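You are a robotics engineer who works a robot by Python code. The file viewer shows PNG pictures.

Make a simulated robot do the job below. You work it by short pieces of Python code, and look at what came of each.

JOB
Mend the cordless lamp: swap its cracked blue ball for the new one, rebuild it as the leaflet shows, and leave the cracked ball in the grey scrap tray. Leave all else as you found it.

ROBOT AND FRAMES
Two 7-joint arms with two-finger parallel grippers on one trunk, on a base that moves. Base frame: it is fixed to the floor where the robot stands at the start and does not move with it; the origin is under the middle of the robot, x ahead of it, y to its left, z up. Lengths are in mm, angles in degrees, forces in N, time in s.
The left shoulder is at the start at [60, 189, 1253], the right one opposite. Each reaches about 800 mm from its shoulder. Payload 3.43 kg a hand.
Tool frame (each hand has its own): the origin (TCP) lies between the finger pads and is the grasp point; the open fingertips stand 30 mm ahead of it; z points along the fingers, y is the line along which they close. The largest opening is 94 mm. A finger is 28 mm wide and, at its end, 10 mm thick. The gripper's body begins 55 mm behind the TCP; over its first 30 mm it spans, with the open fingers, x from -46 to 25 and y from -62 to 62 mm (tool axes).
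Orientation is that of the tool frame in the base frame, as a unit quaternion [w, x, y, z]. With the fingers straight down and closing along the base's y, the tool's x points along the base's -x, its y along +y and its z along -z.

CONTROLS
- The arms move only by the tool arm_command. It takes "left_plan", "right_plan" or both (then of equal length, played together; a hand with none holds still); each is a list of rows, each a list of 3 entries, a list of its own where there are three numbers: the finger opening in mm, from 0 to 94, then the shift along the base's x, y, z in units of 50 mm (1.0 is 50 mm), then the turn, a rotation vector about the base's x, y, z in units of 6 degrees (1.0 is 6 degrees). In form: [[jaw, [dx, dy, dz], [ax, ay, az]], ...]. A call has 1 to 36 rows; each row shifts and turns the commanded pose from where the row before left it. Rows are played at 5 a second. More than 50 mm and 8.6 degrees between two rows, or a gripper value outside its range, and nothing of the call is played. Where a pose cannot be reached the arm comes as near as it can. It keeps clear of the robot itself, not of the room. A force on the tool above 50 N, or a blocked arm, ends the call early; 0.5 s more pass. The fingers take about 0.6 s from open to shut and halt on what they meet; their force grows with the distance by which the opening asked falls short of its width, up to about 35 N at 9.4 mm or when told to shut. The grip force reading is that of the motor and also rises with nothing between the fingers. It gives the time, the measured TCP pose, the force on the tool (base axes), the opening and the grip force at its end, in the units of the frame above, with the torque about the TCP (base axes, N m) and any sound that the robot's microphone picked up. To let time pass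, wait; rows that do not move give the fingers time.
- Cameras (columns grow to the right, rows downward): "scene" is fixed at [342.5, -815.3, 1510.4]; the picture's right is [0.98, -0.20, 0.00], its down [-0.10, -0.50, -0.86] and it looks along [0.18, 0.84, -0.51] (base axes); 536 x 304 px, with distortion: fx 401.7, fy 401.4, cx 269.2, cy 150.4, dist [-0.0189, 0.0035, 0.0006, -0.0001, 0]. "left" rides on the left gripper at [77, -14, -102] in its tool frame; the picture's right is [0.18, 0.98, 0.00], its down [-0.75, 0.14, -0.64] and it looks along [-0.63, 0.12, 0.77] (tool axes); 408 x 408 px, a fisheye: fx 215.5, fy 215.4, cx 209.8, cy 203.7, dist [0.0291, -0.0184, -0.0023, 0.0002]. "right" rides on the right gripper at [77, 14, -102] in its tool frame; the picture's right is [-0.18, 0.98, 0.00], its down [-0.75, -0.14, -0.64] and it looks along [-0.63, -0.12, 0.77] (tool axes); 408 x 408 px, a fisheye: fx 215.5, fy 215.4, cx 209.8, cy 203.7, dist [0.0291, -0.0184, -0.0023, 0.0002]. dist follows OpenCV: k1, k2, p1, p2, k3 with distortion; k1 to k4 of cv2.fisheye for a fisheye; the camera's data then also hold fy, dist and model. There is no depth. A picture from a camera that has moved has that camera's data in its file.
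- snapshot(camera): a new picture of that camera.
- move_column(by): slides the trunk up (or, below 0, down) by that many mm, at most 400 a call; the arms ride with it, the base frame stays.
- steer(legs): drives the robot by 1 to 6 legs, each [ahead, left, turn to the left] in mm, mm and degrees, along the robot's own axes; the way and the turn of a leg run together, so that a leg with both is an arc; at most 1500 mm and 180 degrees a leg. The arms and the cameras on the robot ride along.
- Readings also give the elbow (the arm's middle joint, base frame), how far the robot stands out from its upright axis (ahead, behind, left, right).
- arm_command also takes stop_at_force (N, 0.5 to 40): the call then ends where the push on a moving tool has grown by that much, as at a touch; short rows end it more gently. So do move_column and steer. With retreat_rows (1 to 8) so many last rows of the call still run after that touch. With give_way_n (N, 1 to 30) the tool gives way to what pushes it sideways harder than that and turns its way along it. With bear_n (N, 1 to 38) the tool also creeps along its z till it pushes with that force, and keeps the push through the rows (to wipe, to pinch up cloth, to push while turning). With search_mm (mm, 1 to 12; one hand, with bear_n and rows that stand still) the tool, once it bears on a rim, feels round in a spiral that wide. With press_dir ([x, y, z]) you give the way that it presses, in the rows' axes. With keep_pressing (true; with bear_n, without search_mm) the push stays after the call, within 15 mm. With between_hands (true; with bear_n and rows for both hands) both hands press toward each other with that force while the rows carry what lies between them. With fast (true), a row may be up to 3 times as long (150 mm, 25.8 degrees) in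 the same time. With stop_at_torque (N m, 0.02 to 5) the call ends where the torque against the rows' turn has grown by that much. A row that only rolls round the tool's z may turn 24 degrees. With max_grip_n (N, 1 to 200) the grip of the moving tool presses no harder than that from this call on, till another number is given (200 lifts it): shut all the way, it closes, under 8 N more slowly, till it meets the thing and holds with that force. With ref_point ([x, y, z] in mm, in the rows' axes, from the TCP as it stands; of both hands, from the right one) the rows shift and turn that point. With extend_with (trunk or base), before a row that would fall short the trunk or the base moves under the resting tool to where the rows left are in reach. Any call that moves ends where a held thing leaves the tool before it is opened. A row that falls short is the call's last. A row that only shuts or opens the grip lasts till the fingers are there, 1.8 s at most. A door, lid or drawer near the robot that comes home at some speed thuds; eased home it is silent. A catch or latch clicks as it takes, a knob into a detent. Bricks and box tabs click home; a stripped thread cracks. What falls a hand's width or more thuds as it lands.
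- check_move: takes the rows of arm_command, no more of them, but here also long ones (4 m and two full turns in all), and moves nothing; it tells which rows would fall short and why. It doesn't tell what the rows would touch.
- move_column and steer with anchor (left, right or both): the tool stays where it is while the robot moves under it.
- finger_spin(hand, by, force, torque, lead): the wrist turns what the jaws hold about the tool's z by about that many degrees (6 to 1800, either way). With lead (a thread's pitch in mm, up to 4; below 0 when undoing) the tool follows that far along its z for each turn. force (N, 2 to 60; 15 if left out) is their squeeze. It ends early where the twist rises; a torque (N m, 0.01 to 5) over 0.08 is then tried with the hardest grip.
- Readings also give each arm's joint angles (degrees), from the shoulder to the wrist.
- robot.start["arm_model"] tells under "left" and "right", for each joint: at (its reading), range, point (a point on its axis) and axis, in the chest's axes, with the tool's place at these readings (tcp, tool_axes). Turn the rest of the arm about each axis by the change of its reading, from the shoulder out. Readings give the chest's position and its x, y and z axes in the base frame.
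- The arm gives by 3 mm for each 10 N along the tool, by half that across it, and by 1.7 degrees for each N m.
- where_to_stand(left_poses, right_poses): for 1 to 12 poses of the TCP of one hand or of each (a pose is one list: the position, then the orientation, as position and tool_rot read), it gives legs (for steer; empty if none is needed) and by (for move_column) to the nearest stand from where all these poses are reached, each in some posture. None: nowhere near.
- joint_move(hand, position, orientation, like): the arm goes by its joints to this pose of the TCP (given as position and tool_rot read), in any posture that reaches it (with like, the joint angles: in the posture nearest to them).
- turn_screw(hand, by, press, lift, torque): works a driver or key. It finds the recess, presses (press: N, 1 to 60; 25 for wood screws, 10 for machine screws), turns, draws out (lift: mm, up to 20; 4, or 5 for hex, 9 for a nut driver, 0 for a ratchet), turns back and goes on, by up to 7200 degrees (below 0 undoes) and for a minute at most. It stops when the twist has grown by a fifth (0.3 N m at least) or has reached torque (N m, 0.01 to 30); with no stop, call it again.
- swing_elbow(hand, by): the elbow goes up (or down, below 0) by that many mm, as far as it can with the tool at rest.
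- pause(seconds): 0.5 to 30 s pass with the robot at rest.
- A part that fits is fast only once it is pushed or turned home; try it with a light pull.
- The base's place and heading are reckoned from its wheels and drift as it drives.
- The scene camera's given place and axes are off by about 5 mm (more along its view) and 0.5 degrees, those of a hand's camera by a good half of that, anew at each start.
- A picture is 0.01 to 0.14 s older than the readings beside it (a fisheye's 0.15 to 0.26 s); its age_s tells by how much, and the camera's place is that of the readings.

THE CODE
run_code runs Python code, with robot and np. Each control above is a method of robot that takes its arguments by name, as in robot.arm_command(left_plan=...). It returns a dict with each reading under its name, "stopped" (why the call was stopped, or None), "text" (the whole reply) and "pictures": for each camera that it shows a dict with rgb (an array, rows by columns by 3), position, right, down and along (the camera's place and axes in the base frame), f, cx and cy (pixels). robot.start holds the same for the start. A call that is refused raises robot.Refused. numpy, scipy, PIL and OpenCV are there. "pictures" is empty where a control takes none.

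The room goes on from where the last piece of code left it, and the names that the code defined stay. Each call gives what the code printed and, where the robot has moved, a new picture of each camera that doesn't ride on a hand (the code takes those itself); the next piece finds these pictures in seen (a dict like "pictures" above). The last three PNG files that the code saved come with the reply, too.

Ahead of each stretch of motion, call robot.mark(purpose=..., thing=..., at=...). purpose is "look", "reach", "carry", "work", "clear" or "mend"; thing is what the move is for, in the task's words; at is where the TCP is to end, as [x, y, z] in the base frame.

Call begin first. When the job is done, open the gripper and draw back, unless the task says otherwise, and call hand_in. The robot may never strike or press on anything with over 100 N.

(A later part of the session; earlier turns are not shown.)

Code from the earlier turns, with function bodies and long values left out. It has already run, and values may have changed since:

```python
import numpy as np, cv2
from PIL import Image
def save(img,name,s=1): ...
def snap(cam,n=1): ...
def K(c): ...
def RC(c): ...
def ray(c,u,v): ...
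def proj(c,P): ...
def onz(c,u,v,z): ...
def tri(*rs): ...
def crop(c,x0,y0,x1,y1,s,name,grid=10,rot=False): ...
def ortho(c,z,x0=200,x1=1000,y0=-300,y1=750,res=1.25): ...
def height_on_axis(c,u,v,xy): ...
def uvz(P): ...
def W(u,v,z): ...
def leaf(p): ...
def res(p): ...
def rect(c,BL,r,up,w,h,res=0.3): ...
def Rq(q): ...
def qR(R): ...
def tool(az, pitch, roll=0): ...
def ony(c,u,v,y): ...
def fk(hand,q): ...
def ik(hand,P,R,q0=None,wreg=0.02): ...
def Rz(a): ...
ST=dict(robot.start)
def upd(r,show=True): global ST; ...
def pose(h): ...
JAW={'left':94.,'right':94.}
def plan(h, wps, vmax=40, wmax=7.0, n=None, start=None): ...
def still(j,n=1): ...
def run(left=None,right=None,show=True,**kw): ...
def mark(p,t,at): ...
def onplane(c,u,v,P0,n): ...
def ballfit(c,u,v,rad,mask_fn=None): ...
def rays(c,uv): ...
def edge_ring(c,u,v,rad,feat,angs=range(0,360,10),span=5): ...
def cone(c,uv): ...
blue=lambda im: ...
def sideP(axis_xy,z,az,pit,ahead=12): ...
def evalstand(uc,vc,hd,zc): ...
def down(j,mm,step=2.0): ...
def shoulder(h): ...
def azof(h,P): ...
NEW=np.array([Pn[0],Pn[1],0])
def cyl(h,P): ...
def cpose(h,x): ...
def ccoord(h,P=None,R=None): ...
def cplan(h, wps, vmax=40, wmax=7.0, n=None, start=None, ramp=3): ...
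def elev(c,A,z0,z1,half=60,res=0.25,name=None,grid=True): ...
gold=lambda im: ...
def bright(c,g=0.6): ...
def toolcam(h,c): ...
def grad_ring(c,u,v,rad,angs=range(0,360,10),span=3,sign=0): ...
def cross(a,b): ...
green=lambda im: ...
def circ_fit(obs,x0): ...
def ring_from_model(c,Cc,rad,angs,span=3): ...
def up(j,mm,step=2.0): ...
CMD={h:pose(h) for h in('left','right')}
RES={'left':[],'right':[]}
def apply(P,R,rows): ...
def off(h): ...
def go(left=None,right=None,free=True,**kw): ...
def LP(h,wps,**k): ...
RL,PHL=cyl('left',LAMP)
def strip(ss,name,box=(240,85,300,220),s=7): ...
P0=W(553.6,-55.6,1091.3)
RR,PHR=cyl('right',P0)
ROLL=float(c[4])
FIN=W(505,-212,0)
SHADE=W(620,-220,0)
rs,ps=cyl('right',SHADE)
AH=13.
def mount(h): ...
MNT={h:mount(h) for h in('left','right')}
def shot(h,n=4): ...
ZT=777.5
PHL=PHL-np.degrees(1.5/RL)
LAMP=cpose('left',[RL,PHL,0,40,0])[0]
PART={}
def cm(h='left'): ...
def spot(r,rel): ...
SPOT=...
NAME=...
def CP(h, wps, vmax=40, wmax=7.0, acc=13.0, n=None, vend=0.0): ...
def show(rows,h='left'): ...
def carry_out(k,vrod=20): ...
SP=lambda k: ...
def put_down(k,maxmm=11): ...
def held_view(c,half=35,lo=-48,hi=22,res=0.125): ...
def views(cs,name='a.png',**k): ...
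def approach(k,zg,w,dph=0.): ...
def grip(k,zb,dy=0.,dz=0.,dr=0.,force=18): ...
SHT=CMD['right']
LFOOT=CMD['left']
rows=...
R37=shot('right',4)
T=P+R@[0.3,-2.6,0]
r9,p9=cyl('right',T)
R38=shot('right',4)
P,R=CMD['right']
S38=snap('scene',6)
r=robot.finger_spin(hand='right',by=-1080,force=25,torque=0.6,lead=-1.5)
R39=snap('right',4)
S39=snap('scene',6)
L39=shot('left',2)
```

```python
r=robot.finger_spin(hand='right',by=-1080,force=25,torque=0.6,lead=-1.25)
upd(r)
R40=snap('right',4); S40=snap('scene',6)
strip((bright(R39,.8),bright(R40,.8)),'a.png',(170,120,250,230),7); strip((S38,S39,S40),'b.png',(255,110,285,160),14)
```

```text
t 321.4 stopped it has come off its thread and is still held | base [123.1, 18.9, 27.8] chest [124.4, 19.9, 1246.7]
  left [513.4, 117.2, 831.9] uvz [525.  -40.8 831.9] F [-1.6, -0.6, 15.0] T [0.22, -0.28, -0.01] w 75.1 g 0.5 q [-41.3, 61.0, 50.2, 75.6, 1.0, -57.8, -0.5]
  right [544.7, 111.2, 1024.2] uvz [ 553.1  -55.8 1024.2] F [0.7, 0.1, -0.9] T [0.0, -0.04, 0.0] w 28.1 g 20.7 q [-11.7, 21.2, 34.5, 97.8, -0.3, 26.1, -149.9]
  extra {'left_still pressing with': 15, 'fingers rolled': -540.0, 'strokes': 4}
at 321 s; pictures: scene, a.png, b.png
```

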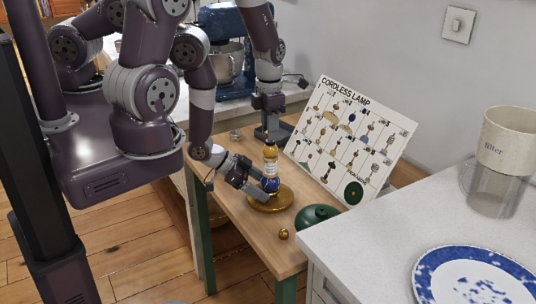

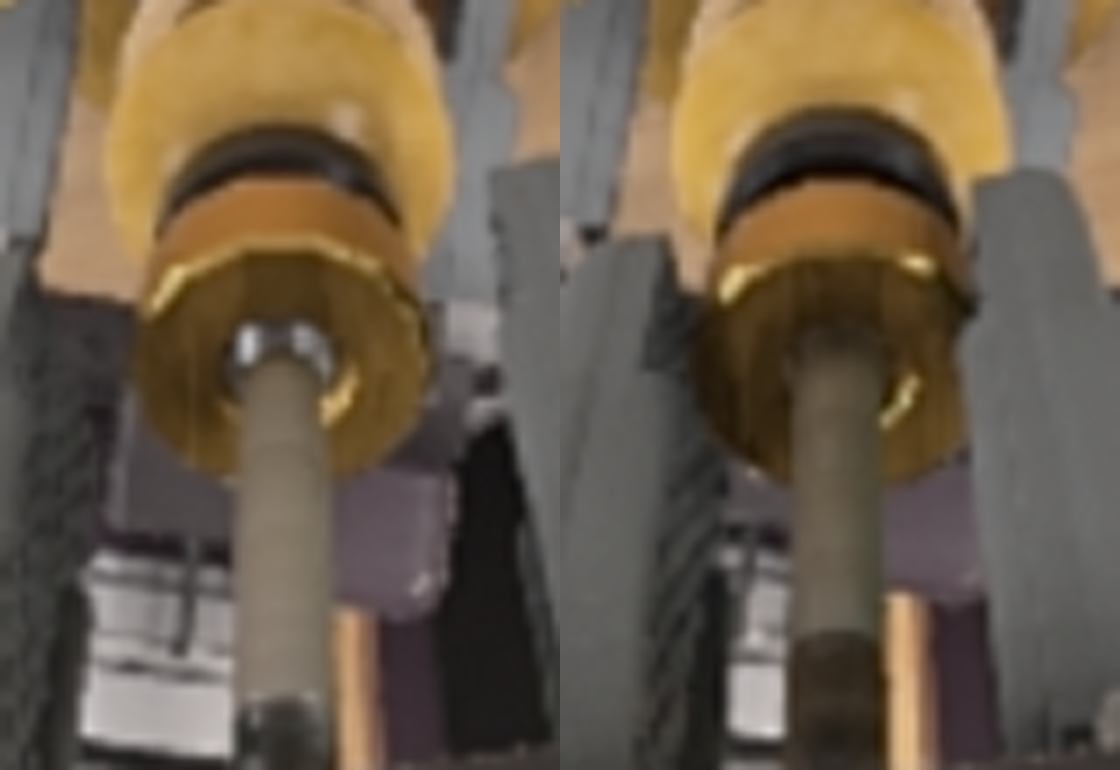

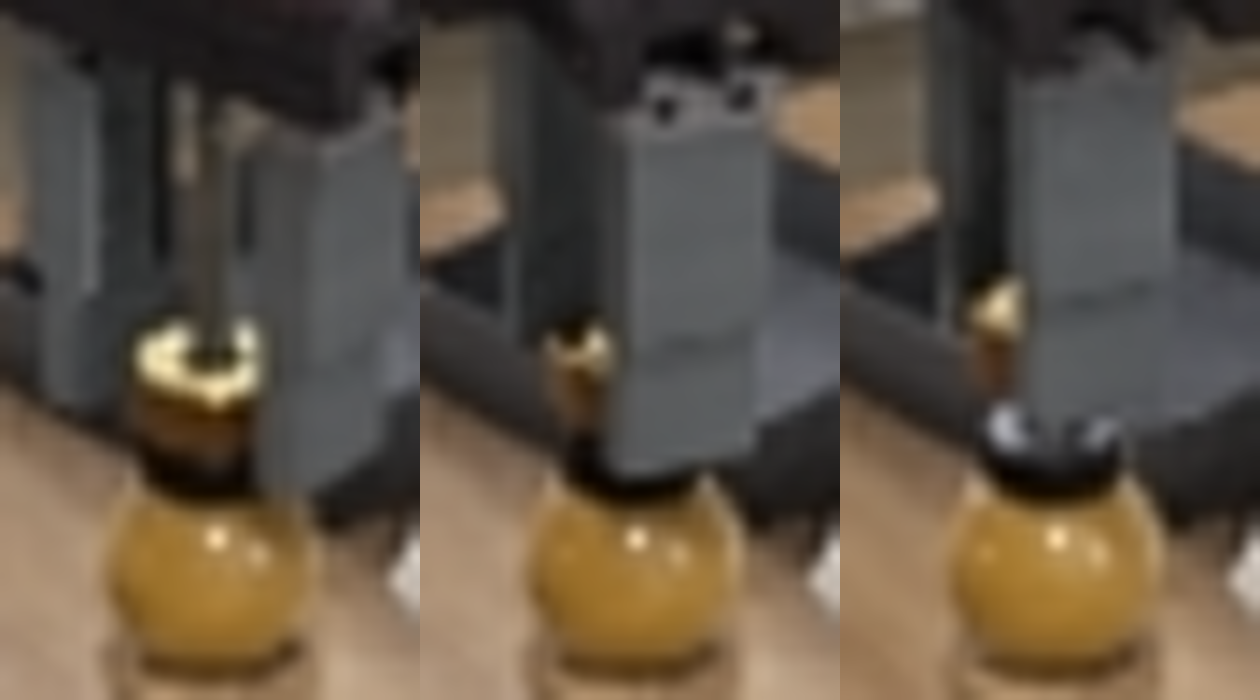

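```python
c=ccoord('right'); Pm,Rm=pose('right'); cam=R40['position']; Pc=cam-Rm@MNT['right']['position']; Pavg=(Pm+Pc)/2; print(c,uvz(Pm),uvz(Pc))
r9,p9=cyl('right',Pavg); ROLL9=float(c[4]); Z9=float(Pavg[2])
CMD['right']=cpose('right',[r9,p9,Z9,90,ROLL9]); JAW['right']=0; RES['right']=[]
R40=shot('right',4)
mark('carry',NAME[9],SHADE+[0,0,930])
rows=CP('right',[(r9,p9,1122,90,ROLL9,0,16,13),(rs,ps,1105,90,ROLL9,0,60),(rs,ps,930,90,ROLL9,0)],vmax=42); show(rows,'right')
go(right=rows)
R41=shot('right',3)
CMD['left']=(LFOOT[0]+[0,0,-9.5],LFOOT[1]); RES['left']=[]
mark('reach',NAME[8],cpose('left',[RL-AH,PHL,999.5,40,0])[0])
rows=CP('left',[(RL-32,PHL,985,40,0,60,25),(RL-AH,PHL,1003,40,0,44)],vmax=36); show(rows)
go(left=rows)
L42=shot('left'); Image.fromarray(held_view(L42,40,-70,25,0.1)).save('a.png'); print((L42['given']['position']-L42['position']).round(1))
strip((bright(R40,.8),bright(R41,.8)),'b.png',(170,120,250,230),5)
```

```text
[ 361.93558474   39.44665462 1024.2          89.62241638 -150.31021854] [ 553.1  -55.8 1024.2] [ 553.2  -55.6 1023.6]
18 (362,39.5,1030) (362,39.5,1043) (362,39.5,1056) (362,39.5,1068) (362,39.5,1081) (362,39.5,1094) (362,39.5,1107) (364,37.9,1120) (370,34.1,1119) (379,28.6,1115) (388,22.6,1111) (397,17.0,1100) (402,13.7,1068) (403,13.4,1027) (403,13.4,986) (403,13.4,955) (403,13.4,936) (403,13.4,930)
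t325.4 right cmd uvz [ 620. -220.  930.] cyl [ 403.1   13.4  930.    90.  -150.3] read-cmd [ 0.  -0.6  0.3] ang [-0.  -0.3  0. ] F [-0.2, -0.8, -1.6] T [0.0, -0.02, -0.04] w 28.0 g 27.3 q [14.3, 41.2, 34.3, 82.1, -0.7, 22.0, -149.5] trunk 1246.7
  STOP None {'left_still pressing with': 15}
8 (437,-12.9,832) (437,-12.9,851) (437,-12.9,883) (436,-12.9,918) (436,-12.9,954) (440,-12.9,983) (450,-12.9,999) (454,-12.9,1003)
t327.4 left cmd uvz [ 541.5  -49.3 1003. ] cyl [ 454.2  -12.9 1003.    40.    -0. ] read-cmd [-1.7  0.3 -0.1] ang [0.  0.  0.1] F [-0.4, 0.3, 0.0] T [0.04, -0.01, 0.03] w 43.9 g 0.0 q [-40.9, 26.5, 46.7, 101.0, 0.4, -44.2, 0.0] trunk 1246.0
[-0.1 -0.3  0.3]
at 327 s; pictures: scene, a.png, b.png
```

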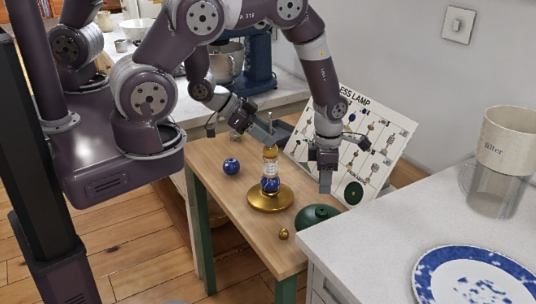

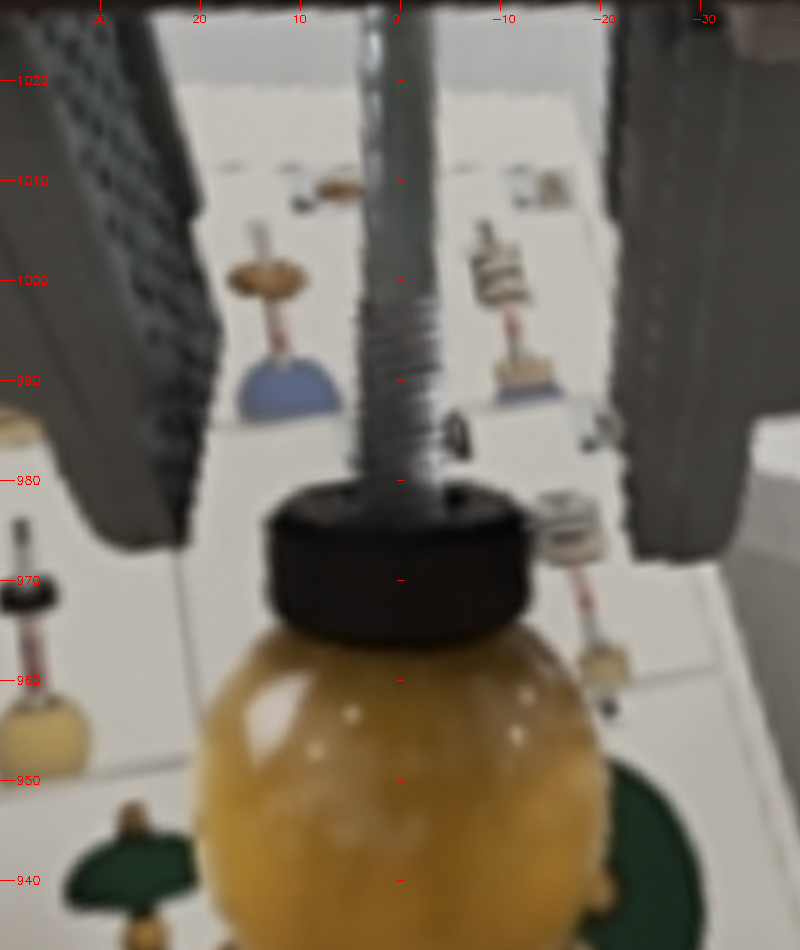

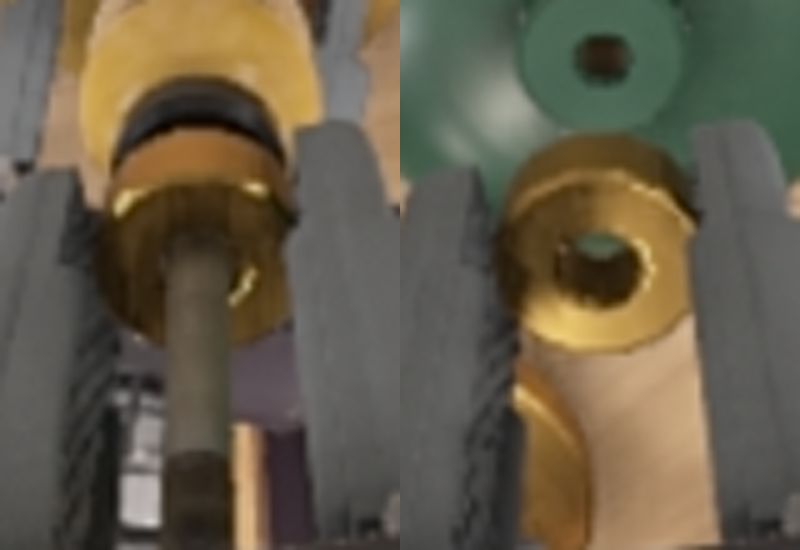

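```python
grip(8,966.3,dz=-4.0,force=18)
mark('carry',NAME[8],cpose('left',[SPOT[8][0]-AH,SPOT[8][1],811,40,0])[0])
c=cm(); r=go(left=CP('left',[(c[0],c[1],c[2]+40,40,0,0)],vmax=5),stop_at_force=6)
L43=shot('left'); views([PART[8]['rod'],L43])
```

```text
t329.1 left cmd uvz [541.5 -49.3 999. ] cyl [454.2 -12.9 999.   40.   -0. ] read-cmd [-1.5 -0.4  0.4] ang [0.  0.  0.1] F [-0.41, 0.0, 0.44] T [0.02, -0.04, 0.0] w 26.3 g 15.9 q [-41.0, 27.2, 46.9, 100.5, 0.5, -44.7, -0.1] trunk 1246.0
t331.4 left cmd uvz [ 541.5  -49.3 1039. ] cyl [ 454.2  -12.9 1039.    40.    -0. ] read-cmd [-0.9  0.3  2.1] ang [0.  0.  0.1] F [-0.1, -1.1, -0.4] T [0.04, -0.03, 0.01] w 26.3 g 16.1 q [-41.1, 20.0, 44.5, 105.4, 0.7, -40.0, -0.2] trunk 1246.0
at 331 s; pictures: scene, a.png
```

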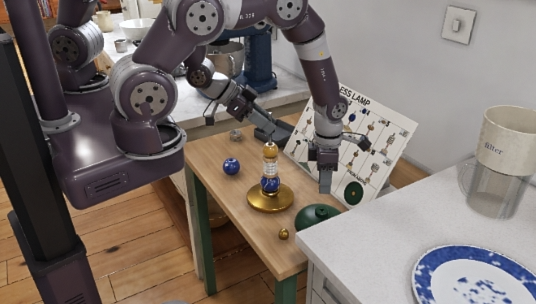

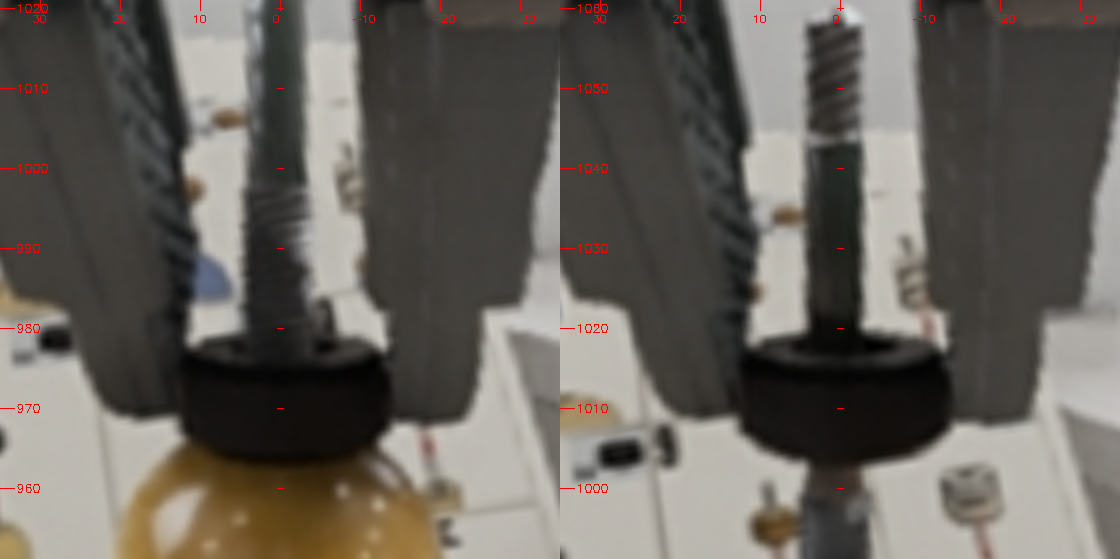

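```python
SPOT[8]=spot(495,7)
rows=carry_out(8,13); show(rows); go(left=rows)
L44=shot('left',3); views([L43,L44])
```

```text
20 (454,-12.9,1045) (454,-12.9,1058) (454,-12.9,1070) (454,-12.9,1083) (454,-12.9,1096) (454,-12.6,1110) (455,-10.1,1115) (457,-6.3,1114) (460,-1.3,1107) (463,3.0,1086) (466,6.5,1058) (469,10.0,1029) (472,13.5,1000) (475,17.0,971) (478,20.4,942) (481,23.1,909) (482,24.3,870) (482,24.3,840) (482,24.3,821) (482,24.3,815)
t336.5 left cmd uvz [627.3 237.8 815.2] cyl [482.   24.3 815.2  40.   -0. ] read-cmd [-1.4 -0.9  0.6] ang [ 0.1 -0.2 -0.1] F [0.2, 0.1, -0.6] T [0.03, 0.0, -0.01] w 26.3 g 16.3 q [-3.4, 66.9, 44.8, 66.9, -0.2, -49.0, 0.0] trunk 1246.6
at 337 s; pictures: scene, a.png
```

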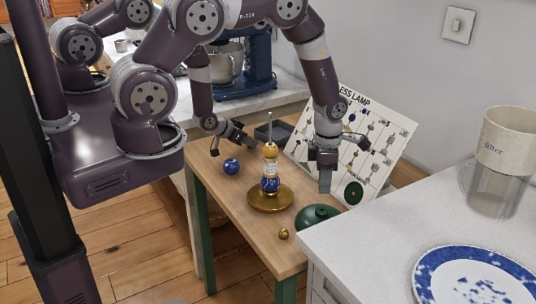

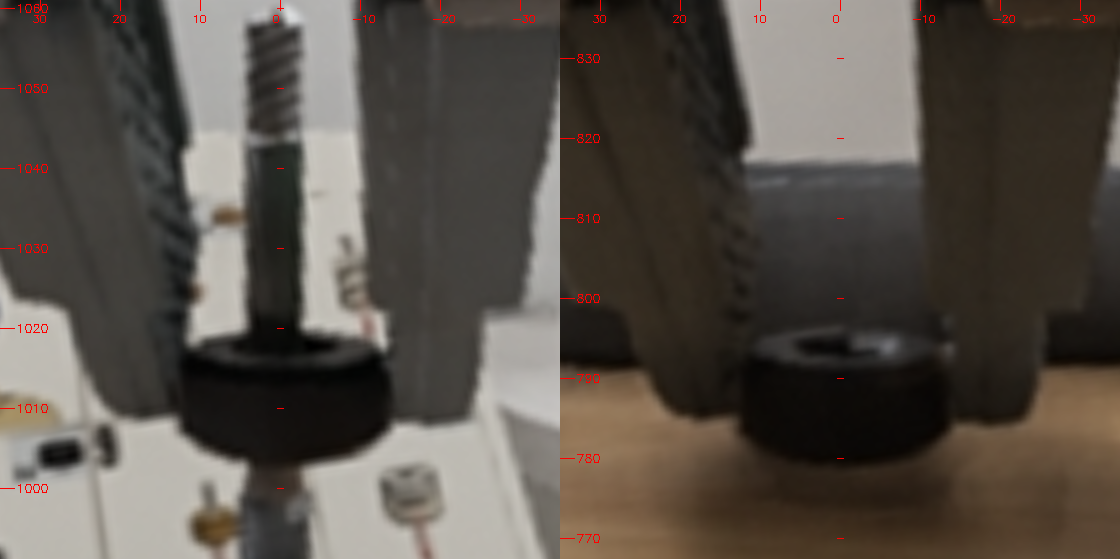

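```python
if put_down(8):
    rows=approach(7,961.5,42); show(rows); go(left=rows)
    L45=shot('left'); views([PART[8]['held'],PART[8]['free']],'b.png'); Image.fromarray(held_view(L45,40,-70,25,0.1)).save('a.png')
```

```text
t338.0 left cmd uvz [627.3 237.8 811.8] cyl [482.   24.3 811.8  40.   -0. ] read-cmd [ 0.4 -0.1  0.9] ang [ 0.1 -0.2 -0.1] F [0.4, 0.0, 0.8] T [0.01, 0.02, -0.04] w 26.3 g 16.2 q [-3.5, 68.0, 44.4, 66.0, -0.1, -48.8, 0.1] trunk 1246.6
  STOP stopped in row 5 (left hand): the force on the tool changed by as much as was asked; the commanded pose now lies on the row's line, as far along as the tool got {'stopped in row 5 (left hand)': "the force on the tool changed by as much as was asked; the commanded pose now lies on the row's line, as far along as the tool got"}
t338.8 left cmd uvz [627.3 237.8 811.8] cyl [482.   24.3 811.8  40.   -0. ] read-cmd [ 0.  -1.2 -0.4] ang [ 0.1 -0.2 -0.1] F [-0.01, -0.04, -0.22] T [0.03, 0.03, 0.01] w 39.7 g 0.1 q [-3.6, 67.9, 44.5, 66.1, 0.0, -48.8, 0.0] trunk 1246.6
15 (482,24.3,818) (482,24.3,835) (482,24.2,864) (476,21.9,890) (467,17.9,901) (457,13.4,914) (446,8.8,927) (435,4.1,940) (424,-0.7,953) (412,-5.6,966) (402,-10.0,978) (413,-12.8,979) (433,-12.9,971) (449,-12.9,964) (454,-12.9,962)
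t343.1 left cmd uvz [541.5 -49.3 961.5] cyl [454.2 -12.9 961.5  40.   -0. ] read-cmd [-2.8 -1.1  0.9] ang [ 0.2 -0.2  0.1] F [0.0, -1.2, -0.6] T [0.01, -0.02, 0.0] w 57.7 g 0.0 q [-41.1, 33.1, 50.2, 94.5, 0.7, -48.0, -0.4] trunk 1245.5
at 343 s; pictures: scene, b.png, a.png
```

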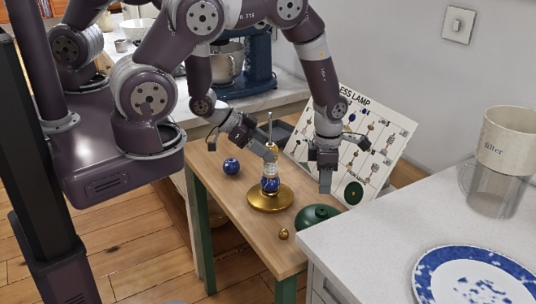

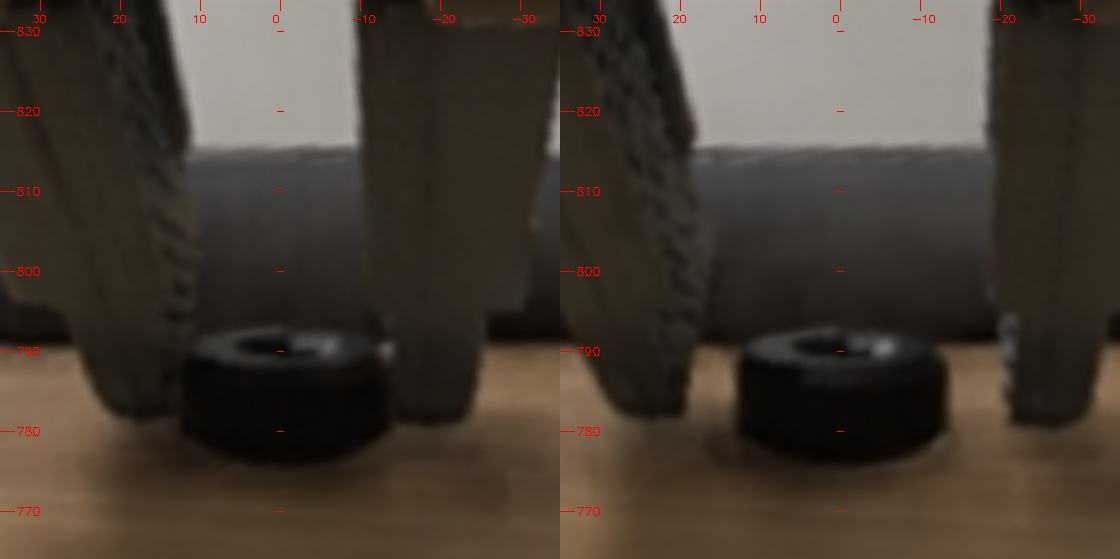

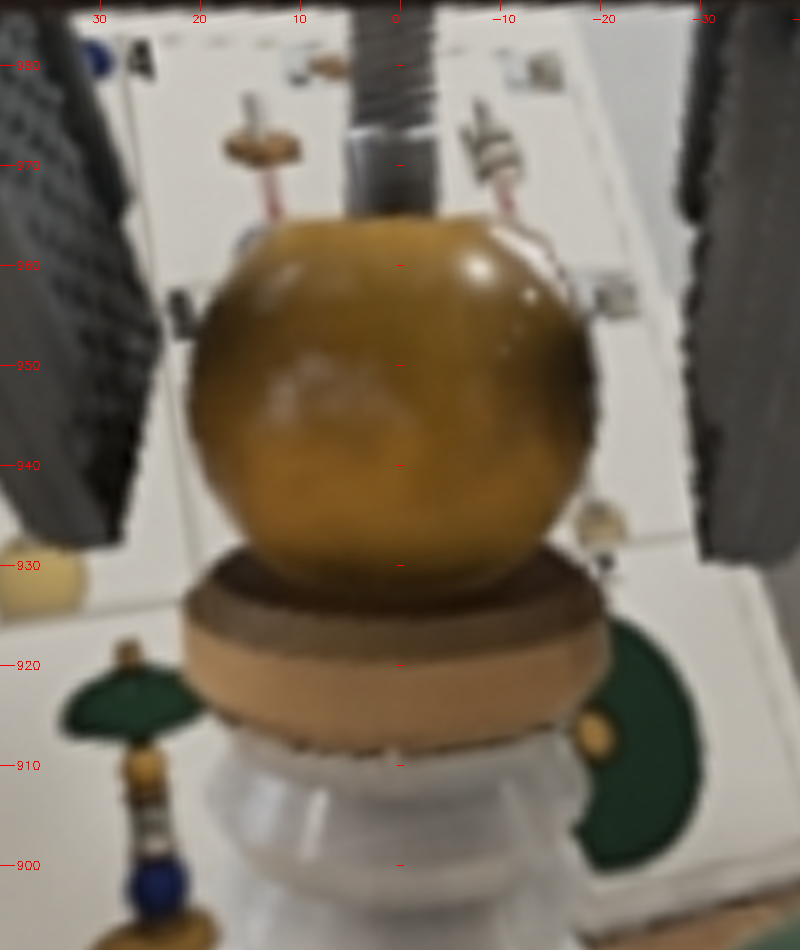

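```python
RL+=2.0; PHL+=np.degrees(0.4/RL)
grip(7,928.5,dy=0.4,dr=2.0,force=20)
def start_lift(k,mm=12):
    mark('carry',NAME[k],cpose('left',[SPOT[k][0]-AH,SPOT[k][1],811,40,0])[0])
    c=cm(); r=go(left=CP('left',[(c[0],c[1],c[2]+mm,40,0,0)],vmax=5),stop_at_force=6); return not r['stopped']
if start_lift(7):
    L46=shot('left',3)
    rows=carry_out(7,16); show(rows); go(left=rows)
    L47=shot('left',3); views([PART[7]['rod'],L46,L47]); crop(L47,0,0,408,408,2,'b.png',20)
```

```text
t344.6 left cmd uvz [543.4 -49.9 961.5] cyl [456.2 -12.8 961.5  40.   -0. ] read-cmd [-1.3  0.2  0.6] ang [ 0.2 -0.4  0. ] F [-0.8, 0.2, 2.75] T [-0.04, -0.03, -0.02] w 42.5 g 20.9 q [-41.0, 33.3, 50.1, 94.1, 0.6, -48.0, -0.4] trunk 1245.5
t345.5 left cmd uvz [543.4 -49.9 973.5] cyl [456.2 -12.8 973.5  40.   -0. ] read-cmd [-2.3 -0.2 -0.7] ang [ 0.2 -0.3  0. ] F [0.6, 3.5, -1.4] T [0.02, 0.01, 0.06] w 42.5 g 19.9 q [-41.1, 31.4, 49.7, 95.5, 0.9, -46.9, -0.5] trunk 1245.5
21 (456,-12.8,980) (456,-12.8,996) (456,-12.8,1012) (456,-12.8,1028) (456,-12.8,1044) (456,-12.8,1060) (456,-12.8,1076) (456,-12.8,1092) (456,-12.7,1109) (461,-10.3,1116) (467,-6.5,1114) (476,-1.6,1111) (482,1.7,1083) (482,1.8,1042) (482,1.8,1000) (482,1.8,958) (482,1.8,916) (482,1.8,874) (482,1.8,841) (482,1.8,822) (482,1.8,816)
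t350.1 left cmd uvz [613.3  50.3 815.5] cyl [482.    1.8 815.5  40.   -0. ] read-cmd [-0.8 -0.4  0.2] ang [ 0.2 -0.2  0. ] F [0.3, 0.2, -0.8] T [0.03, -0.01, 0.0] w 42.5 g 20.5 q [-26.3, 66.5, 46.0, 66.1, 0.6, -48.9, -0.2] trunk 1245.5
at 350 s; pictures: scene, a.png, b.png
```

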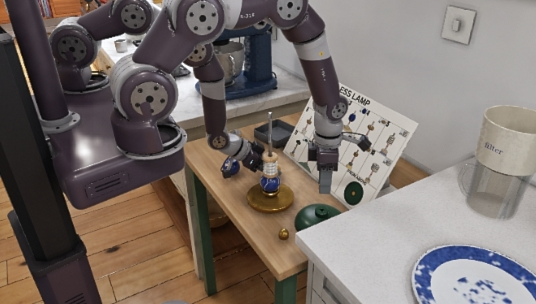

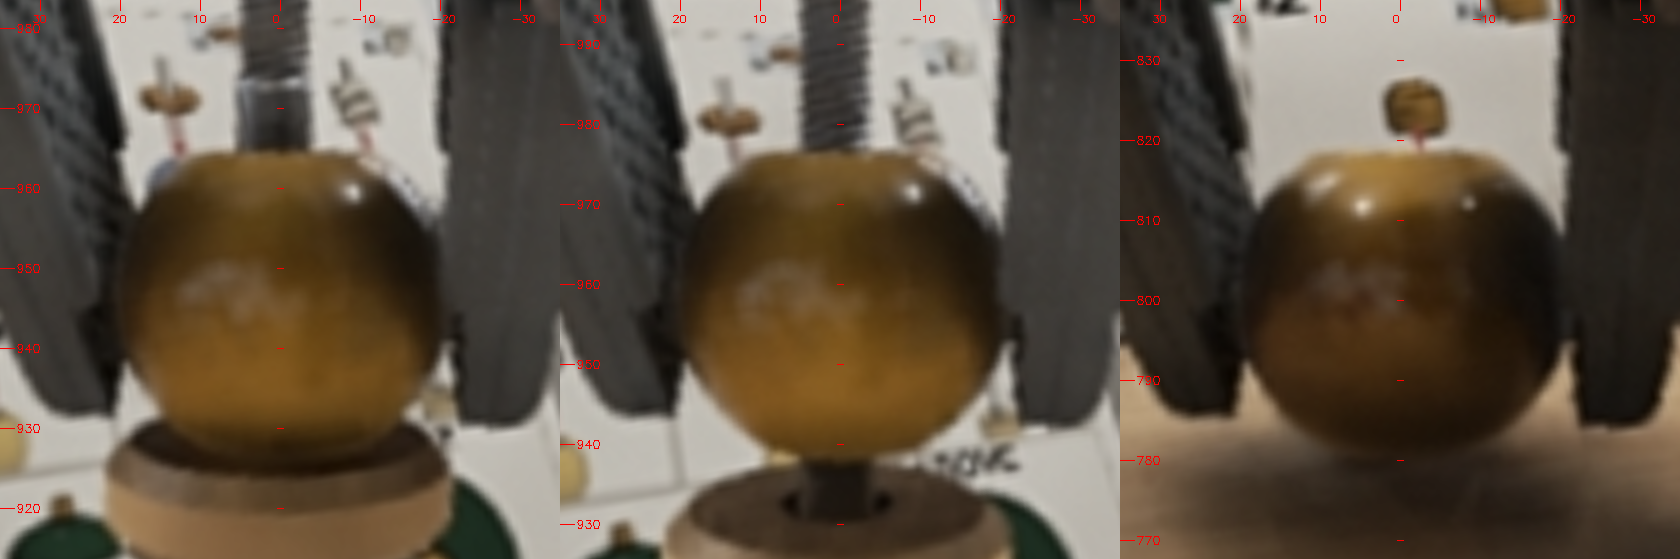

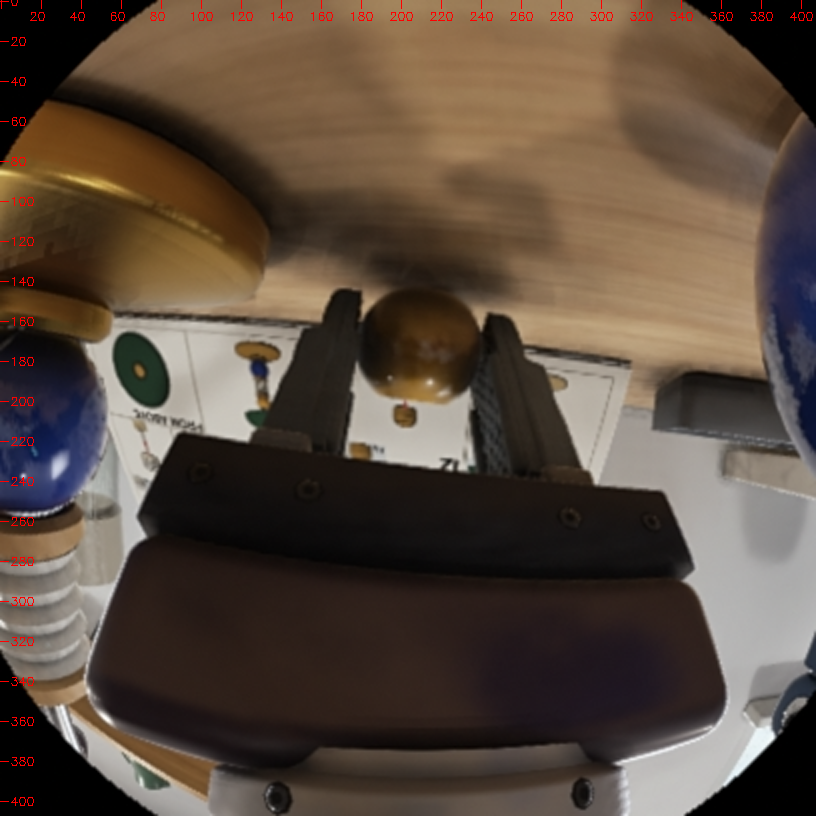

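```python
def boxpts(x,y,z,st=5):
    g=[np.linspace(a,b,max(2,int((b-a)/st)+1)) for a,b in(x,y,z)]; P=np.stack(np.meshgrid(*g,indexing='ij'),-1).reshape(-1,3)
    m=np.zeros(len(P),bool)
    for i,(a,b) in enumerate((x,y,z)): m|=np.isclose(P[:,i],a)|np.isclose(P[:,i],b)
    return P[m]
def handpts(h,w):
    sg=-1 if h=='left' else 1; f=[]
    for s_ in(-1,1):
        a=boxpts((-14,14),(w/2,w/2+11),(10,31),4); b=boxpts((-14,14),(w/2,w/2+19),(-55,10),5); q=np.vstack([a,b]); q[:,1]*=s_; f.append(q)
    body=np.vstack([boxpts((-46,25),(-62,62),(-85,-55),6),boxpts((-50,40),(-60,60),(-130,-85),8),boxpts((-42,42),(-42,42),(-240,-130),10)])
    m=MNT[h]; cb=boxpts((-17,17),(-17,17),(-30,2),5); cam=m['position']+cb@np.array([m['right'],m['down'],m['along']])
    cam=np.vstack([cam,boxpts((35,80),(14*sg-14,14*sg+14),(-135,-112),6)])
    return {'finger':np.vstack(f),'body':body,'cam':cam}
SIZE={10:(22,29),8:(13.5,11),7:(21,37),6:(21.5,12),5:(20,43),4:(21.5,12),3:(28,52)}
OBS={'rod':(LAMP,5,ZT,1061),'foot':(LAMP,70,ZT,797),'cup':(LAMP,24,ZT,815),'stack':(LAMP,21.5,ZT,928.5),'ball':(LAMP,28,815,866),'new':(NEW,28,ZT,830),10:(SP(10),22,ZT,807),8:(SP(8),13.5,ZT,789),7:(SP(7),21,ZT,815),'fin':(FIN,14,ZT,805),'shade':(SHADE,72,ZT,826)}
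def clear(rows,h='left',skip=(),held=None,sub=3,thr=12):
    P,R=CMD[h]; w0=JAW[h] or ST[h+'_grip_width']; best={}
    for i,row in enumerate(rows):
        w1=row[0] or ST[h+'_grip_width']
        for t in np.arange(1,sub+1)/sub:
            Pp,Rr=apply(P,R,[[0,np.array(row[1])*t,np.array(row[2])*t]]); hp=handpts(h,w0+(w1-w0)*t)
            if held is not None: hp['held']=held
            for nm,q in hp.items():
                Q=Pp+q@Rr.T
                for k,(A,rad,z0,z1) in OBS.items():
                    if k in skip or (nm,k) in skip: continue
                    dr=np.linalg.norm(Q[:,:2]-A[:2],axis=1)-rad; dz=np.maximum(z0-Q[:,2],Q[:,2]-z1)
                    d=np.where((dr>0)&(dz>0),np.hypot(dr,dz),np.maximum(dr,dz)).min()
                    if d<best.get((nm,k),(1e9,))[0]: best[(nm,k)]=(round(float(d),1),i+1)
                d=Q[:,2].min()-ZT
                if d<best.get((nm,'table'),(1e9,))[0]: best[(nm,'table')]=(round(float(d),1),i+1)
        P,R=apply(P,R,[row]); w0=w1
    print('tight:',{k:v for k,v in best.items() if v[0]<thr}); return best
ok=put_down(7); views([PART[7]['held'],PART[7]['free']],'b.png')
PHL+=np.degrees(1.0/RL); LAMP=cpose('left',[RL-1,PHL,0,40,0])[0]
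for k in('rod','foot','cup','stack','ball'): OBS[k]=(LAMP,)+OBS[k][1:]
def approach(k,zg,w,up=72):
    r0,ph0,z0=cm()[:3]; j=min(w+16,80); zs=max(zg+25,885); rb=RL-74
    mark('reach',NAME[k],cpose('left',[RL-AH,PHL,zg,40,0])[0])
    wp=[(r0,ph0,z0+up,40,0,JAW['left'],30)]
    if r0>rb+10 and ph0-PHL<25: wp+=[(rb+8,PHL+(ph0-PHL)*.62,max(z0+up+20,(zs+z0+up)/2),40,0,j,22)]
    wp+=[(rb,PHL,zs,40,0,j,24),(RL-AH,PHL,zg,40,0,j,0,22)]
    return CP('left',wp,vmax=42)
rows=approach(6,950,43); show(rows); b=clear(rows)
```

```text
t351.6 left cmd uvz [613.3  50.3 810.8] cyl [482.    1.8 810.8  40.   -0. ] read-cmd [-2.4 -1.   0.5] ang [ 0.2 -0.2  0.2] F [-0.2, 0.2, 0.5] T [0.0, -0.06, 0.02] w 42.5 g 20.5 q [-26.3, 67.7, 45.6, 65.1, 0.6, -48.7, -0.2] trunk 1245.5
  STOP stopped in row 5 (left hand): the force on the tool changed by as much as was asked; the commanded pose now lies on the row's line, as far along as the tool got {'stopped in row 5 (left hand)': "the force on the tool changed by as much as was asked; the commanded pose now lies on the row's line, as far along as the tool got"}
t352.4 left cmd uvz [613.3  50.3 810.8] cyl [482.    1.8 810.8  40.   -0. ] read-cmd [-2.4 -1.   0.5] ang [ 0.2 -0.2  0. ] F [0.07, -0.23, -0.04] T [0.04, 0.0, -0.02] w 56.3 g 0.1 q [-26.4, 67.6, 45.6, 65.1, 0.6, -48.6, -0.3] trunk 1245.5
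13 (482,1.8,816) (482,1.8,833) (482,1.8,861) (469,0.9,889) (443,-0.9,906) (419,-2.6,920) (404,-4.7,934) (400,-7.7,949) (398,-11.1,966) (417,-12.7,966) (436,-12.7,958) (451,-12.7,952) (456,-12.7,950)
tight: {('finger', 'foot'): (4.3, 1), ('finger', 'stack'): (8.0, 12), ('finger', 7): (7.2, 3), ('finger', 'table'): (4.5, 1), ('body', 'new'): (7.4, 1)}
at 352 s; pictures: scene, b.png
```

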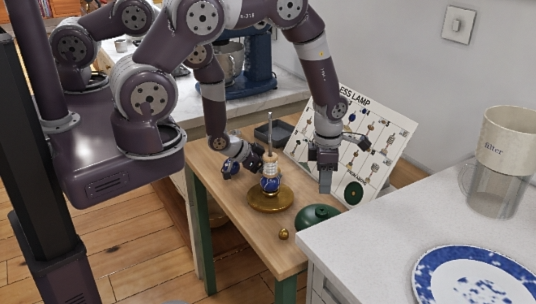

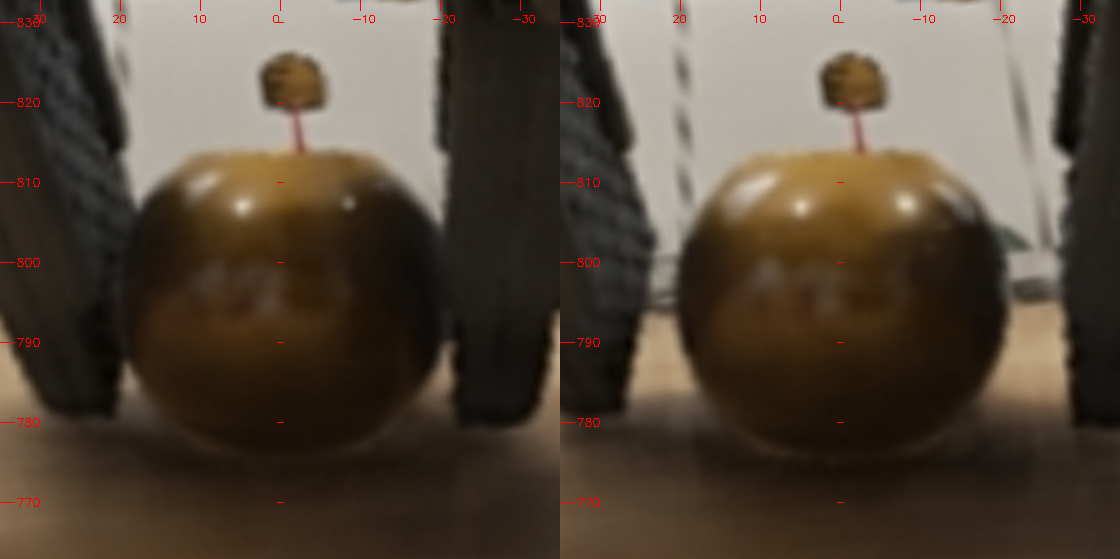

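```python
go(left=rows); L48=shot('left'); Image.fromarray(held_view(L48,40,-70,25,0.1)).save('a.png')
```

```text
t355.4 left cmd uvz [543.9 -49.1 950. ] cyl [456.2 -12.7 950.   40.   -0. ] read-cmd [-0.6  0.6  0.1] ang [ 0.2 -0.   0.3] F [0.7, -0.2, -0.2] T [0.04, 0.02, 0.0] w 59.2 g 0.1 q [-40.8, 35.3, 51.0, 91.7, 0.7, -48.1, -0.3] trunk 1245.5
at 355 s; pictures: scene, a.png
```

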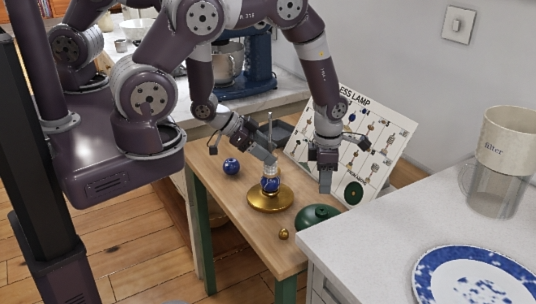

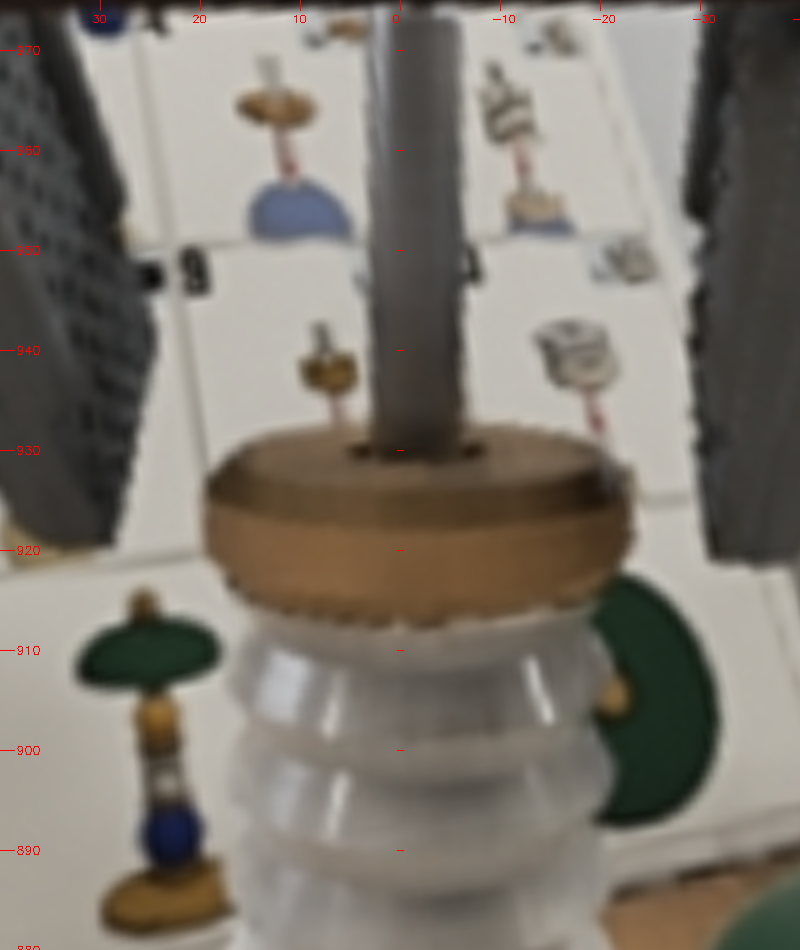

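```python
grip(6,916.5,dy=-1.2,dz=-0.8,force=22)
OBS['stack']=(LAMP,20,ZT,917)
SPOT[6]=spot(372,15.5)
def heldpts(k):
    rad,hh=SIZE[k]; p=PART[k]; dz=p['zg']-p['zb']; R=tool(0,40); a=np.radians(np.arange(0,360,20))
    Q=np.array([[AH+rad*np.cos(t),rad*np.sin(t),-dz+z] for t in a for z in(0,hh/2,hh)]); return Q@R
if start_lift(6):
    L49=shot('left',3)
    rows=carry_out(6,16); show(rows); b=clear(rows,held=heldpts(6),skip=(('held','stack'),))
    if min(v[0] for v in b.values())>3:
        go(left=rows); L50=shot('left',3); views([PART[6]['rod'],L49,L50])
```

```text
t356.9 left cmd uvz [543.3 -50.1 949.2] cyl [456.2 -12.9 949.2  40.   -0. ] read-cmd [-0.4 -0.1 -0.1] ang [ 0.2 -0.1 -0. ] F [0.14, -0.26, 0.02] T [0.0, -0.02, 0.01] w 41.2 g 21.1 q [-40.9, 35.5, 51.0, 91.5, 0.5, -48.2, -0.3] trunk 1245.5
t358.0 left cmd uvz [543.3 -50.1 961.2] cyl [456.2 -12.9 961.2  40.   -0. ] read-cmd [-0.8  0.1 -1.4] ang [ 0.2 -0.1 -0. ] F [-0.3, -0.6, 0.2] T [-0.01, -0.01, -0.02] w 41.2 g 21.0 q [-41.0, 33.2, 50.7, 93.4, 0.6, -47.4, -0.3] trunk 1245.5
25 (456,-12.9,967) (456,-12.9,982) (456,-12.9,997) (456,-12.9,1013) (456,-12.9,1028) (456,-12.9,1044) (456,-12.9,1059) (456,-12.9,1074) (456,-12.9,1090) (456,-12.8,1106) (452,-10.8,1116) (445,-7.4,1114) (434,-2.6,1110) (424,2.2,1095) (415,6.5,1072) (406,10.7,1046) (397,14.9,1020) (388,19.2,994) (379,23.5,967) (369,27.9,940) (362,31.4,908) (359,32.8,869) (359,32.8,839) (359,32.8,821) (359,32.8,815)
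tight: {('finger', 'table'): (7.0, 25), ('held', 'table'): (5.0, 25)}
t364.0 left cmd uvz [494.8 275.  815.2] cyl [359.   32.8 815.2  40.   -0. ] read-cmd [-1.5 -2.9  0.5] ang [ 0.1 -0.  -0.3] F [-0.3, 0.1, 0.0] T [0.02, 0.02, 0.03] w 41.2 g 20.6 q [4.9, 57.7, 65.1, 75.1, -0.1, -68.1, -0.2] trunk 1246.7
at 364 s; pictures: scene, a.png
```

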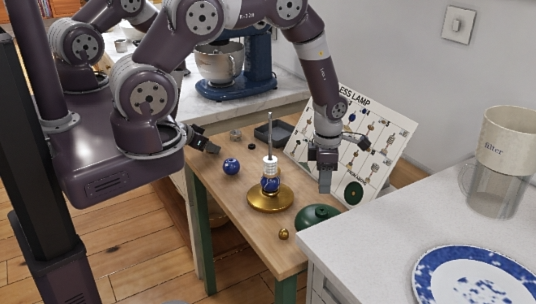

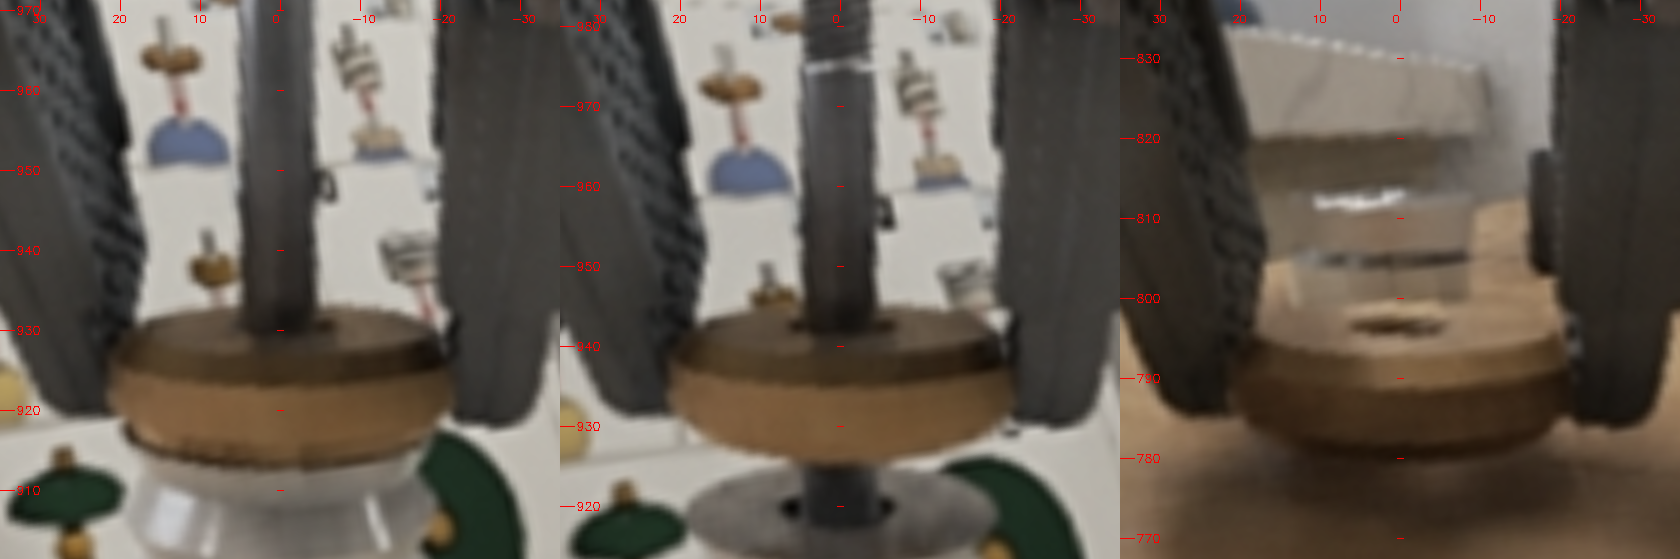

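```python
if put_down(6):
    OBS[6]=(SP(6),21.5,ZT,790); PHL-=np.degrees(0.5/RL)
    rows=approach(5,911,40); show(rows); b=clear(rows)
    if min(v[0] for k,v in b.items() if k[1]!='table')>3:
        go(left=rows); L51=shot('left'); views([PART[6]['held'],PART[6]['free']],'b.png'); Image.fromarray(held_view(L51,40,-70,25,0.1)).save('a.png')
```

```text
t365.6 left cmd uvz [494.8 275.  809.9] cyl [359.   32.8 809.9  40.   -0. ] read-cmd [-0.6 -1.3  0.2] ang [ 0.1  0.  -0.1] F [0.2, 0.4, 0.3] T [0.0, 0.01, -0.02] w 41.2 g 20.7 q [4.9, 59.2, 64.8, 73.8, -0.1, -67.9, -0.2] trunk 1246.7
  STOP stopped in row 5 (left hand): the force on the tool changed by as much as was asked; the commanded pose now lies on the row's line, as far along as the tool got {'stopped in row 5 (left hand)': "the force on the tool changed by as much as was asked; the commanded pose now lies on the row's line, as far along as the tool got"}
t366.3 left cmd uvz [494.8 275.  809.9] cyl [359.   32.8 809.9  40.   -0. ] read-cmd [-0.7 -0.9  0.4] ang [ 0.2  0.1 -0.1] F [-0.17, 0.06, 0.02] T [0.0, 0.02, 0.0] w 55.5 g 0.1 q [5.1, 59.1, 64.7, 73.9, -0.1, -67.8, -0.2] trunk 1246.7
15 (359,32.8,816) (359,32.8,834) (359,32.6,863) (362,29.1,886) (367,23.3,893) (371,17.2,900) (376,11.2,908) (381,5.2,915) (386,-0.7,922) (390,-6.4,928) (395,-10.7,933) (415,-12.8,928) (434,-12.8,920) (451,-12.8,913) (456,-12.8,911)
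tight: {('finger', 'stack'): (7.5, 13), ('finger', 6): (6.1, 1), ('finger', 'table'): (3.7, 1)}
t370.4 left cmd uvz [543.7 -49.5 911. ] cyl [456.2 -12.8 911.   40.   -0. ] read-cmd [-1.8 -1.9  2.4] ang [ 0.  -0.2  0.1] F [-0.2, 0.4, 0.4] T [-0.01, -0.02, 0.0] w 55.5 g 0.1 q [-41.2, 41.0, 55.4, 82.9, 1.0, -49.7, -0.2] trunk 1245.9
at 370 s; pictures: scene, b.png, a.png
```

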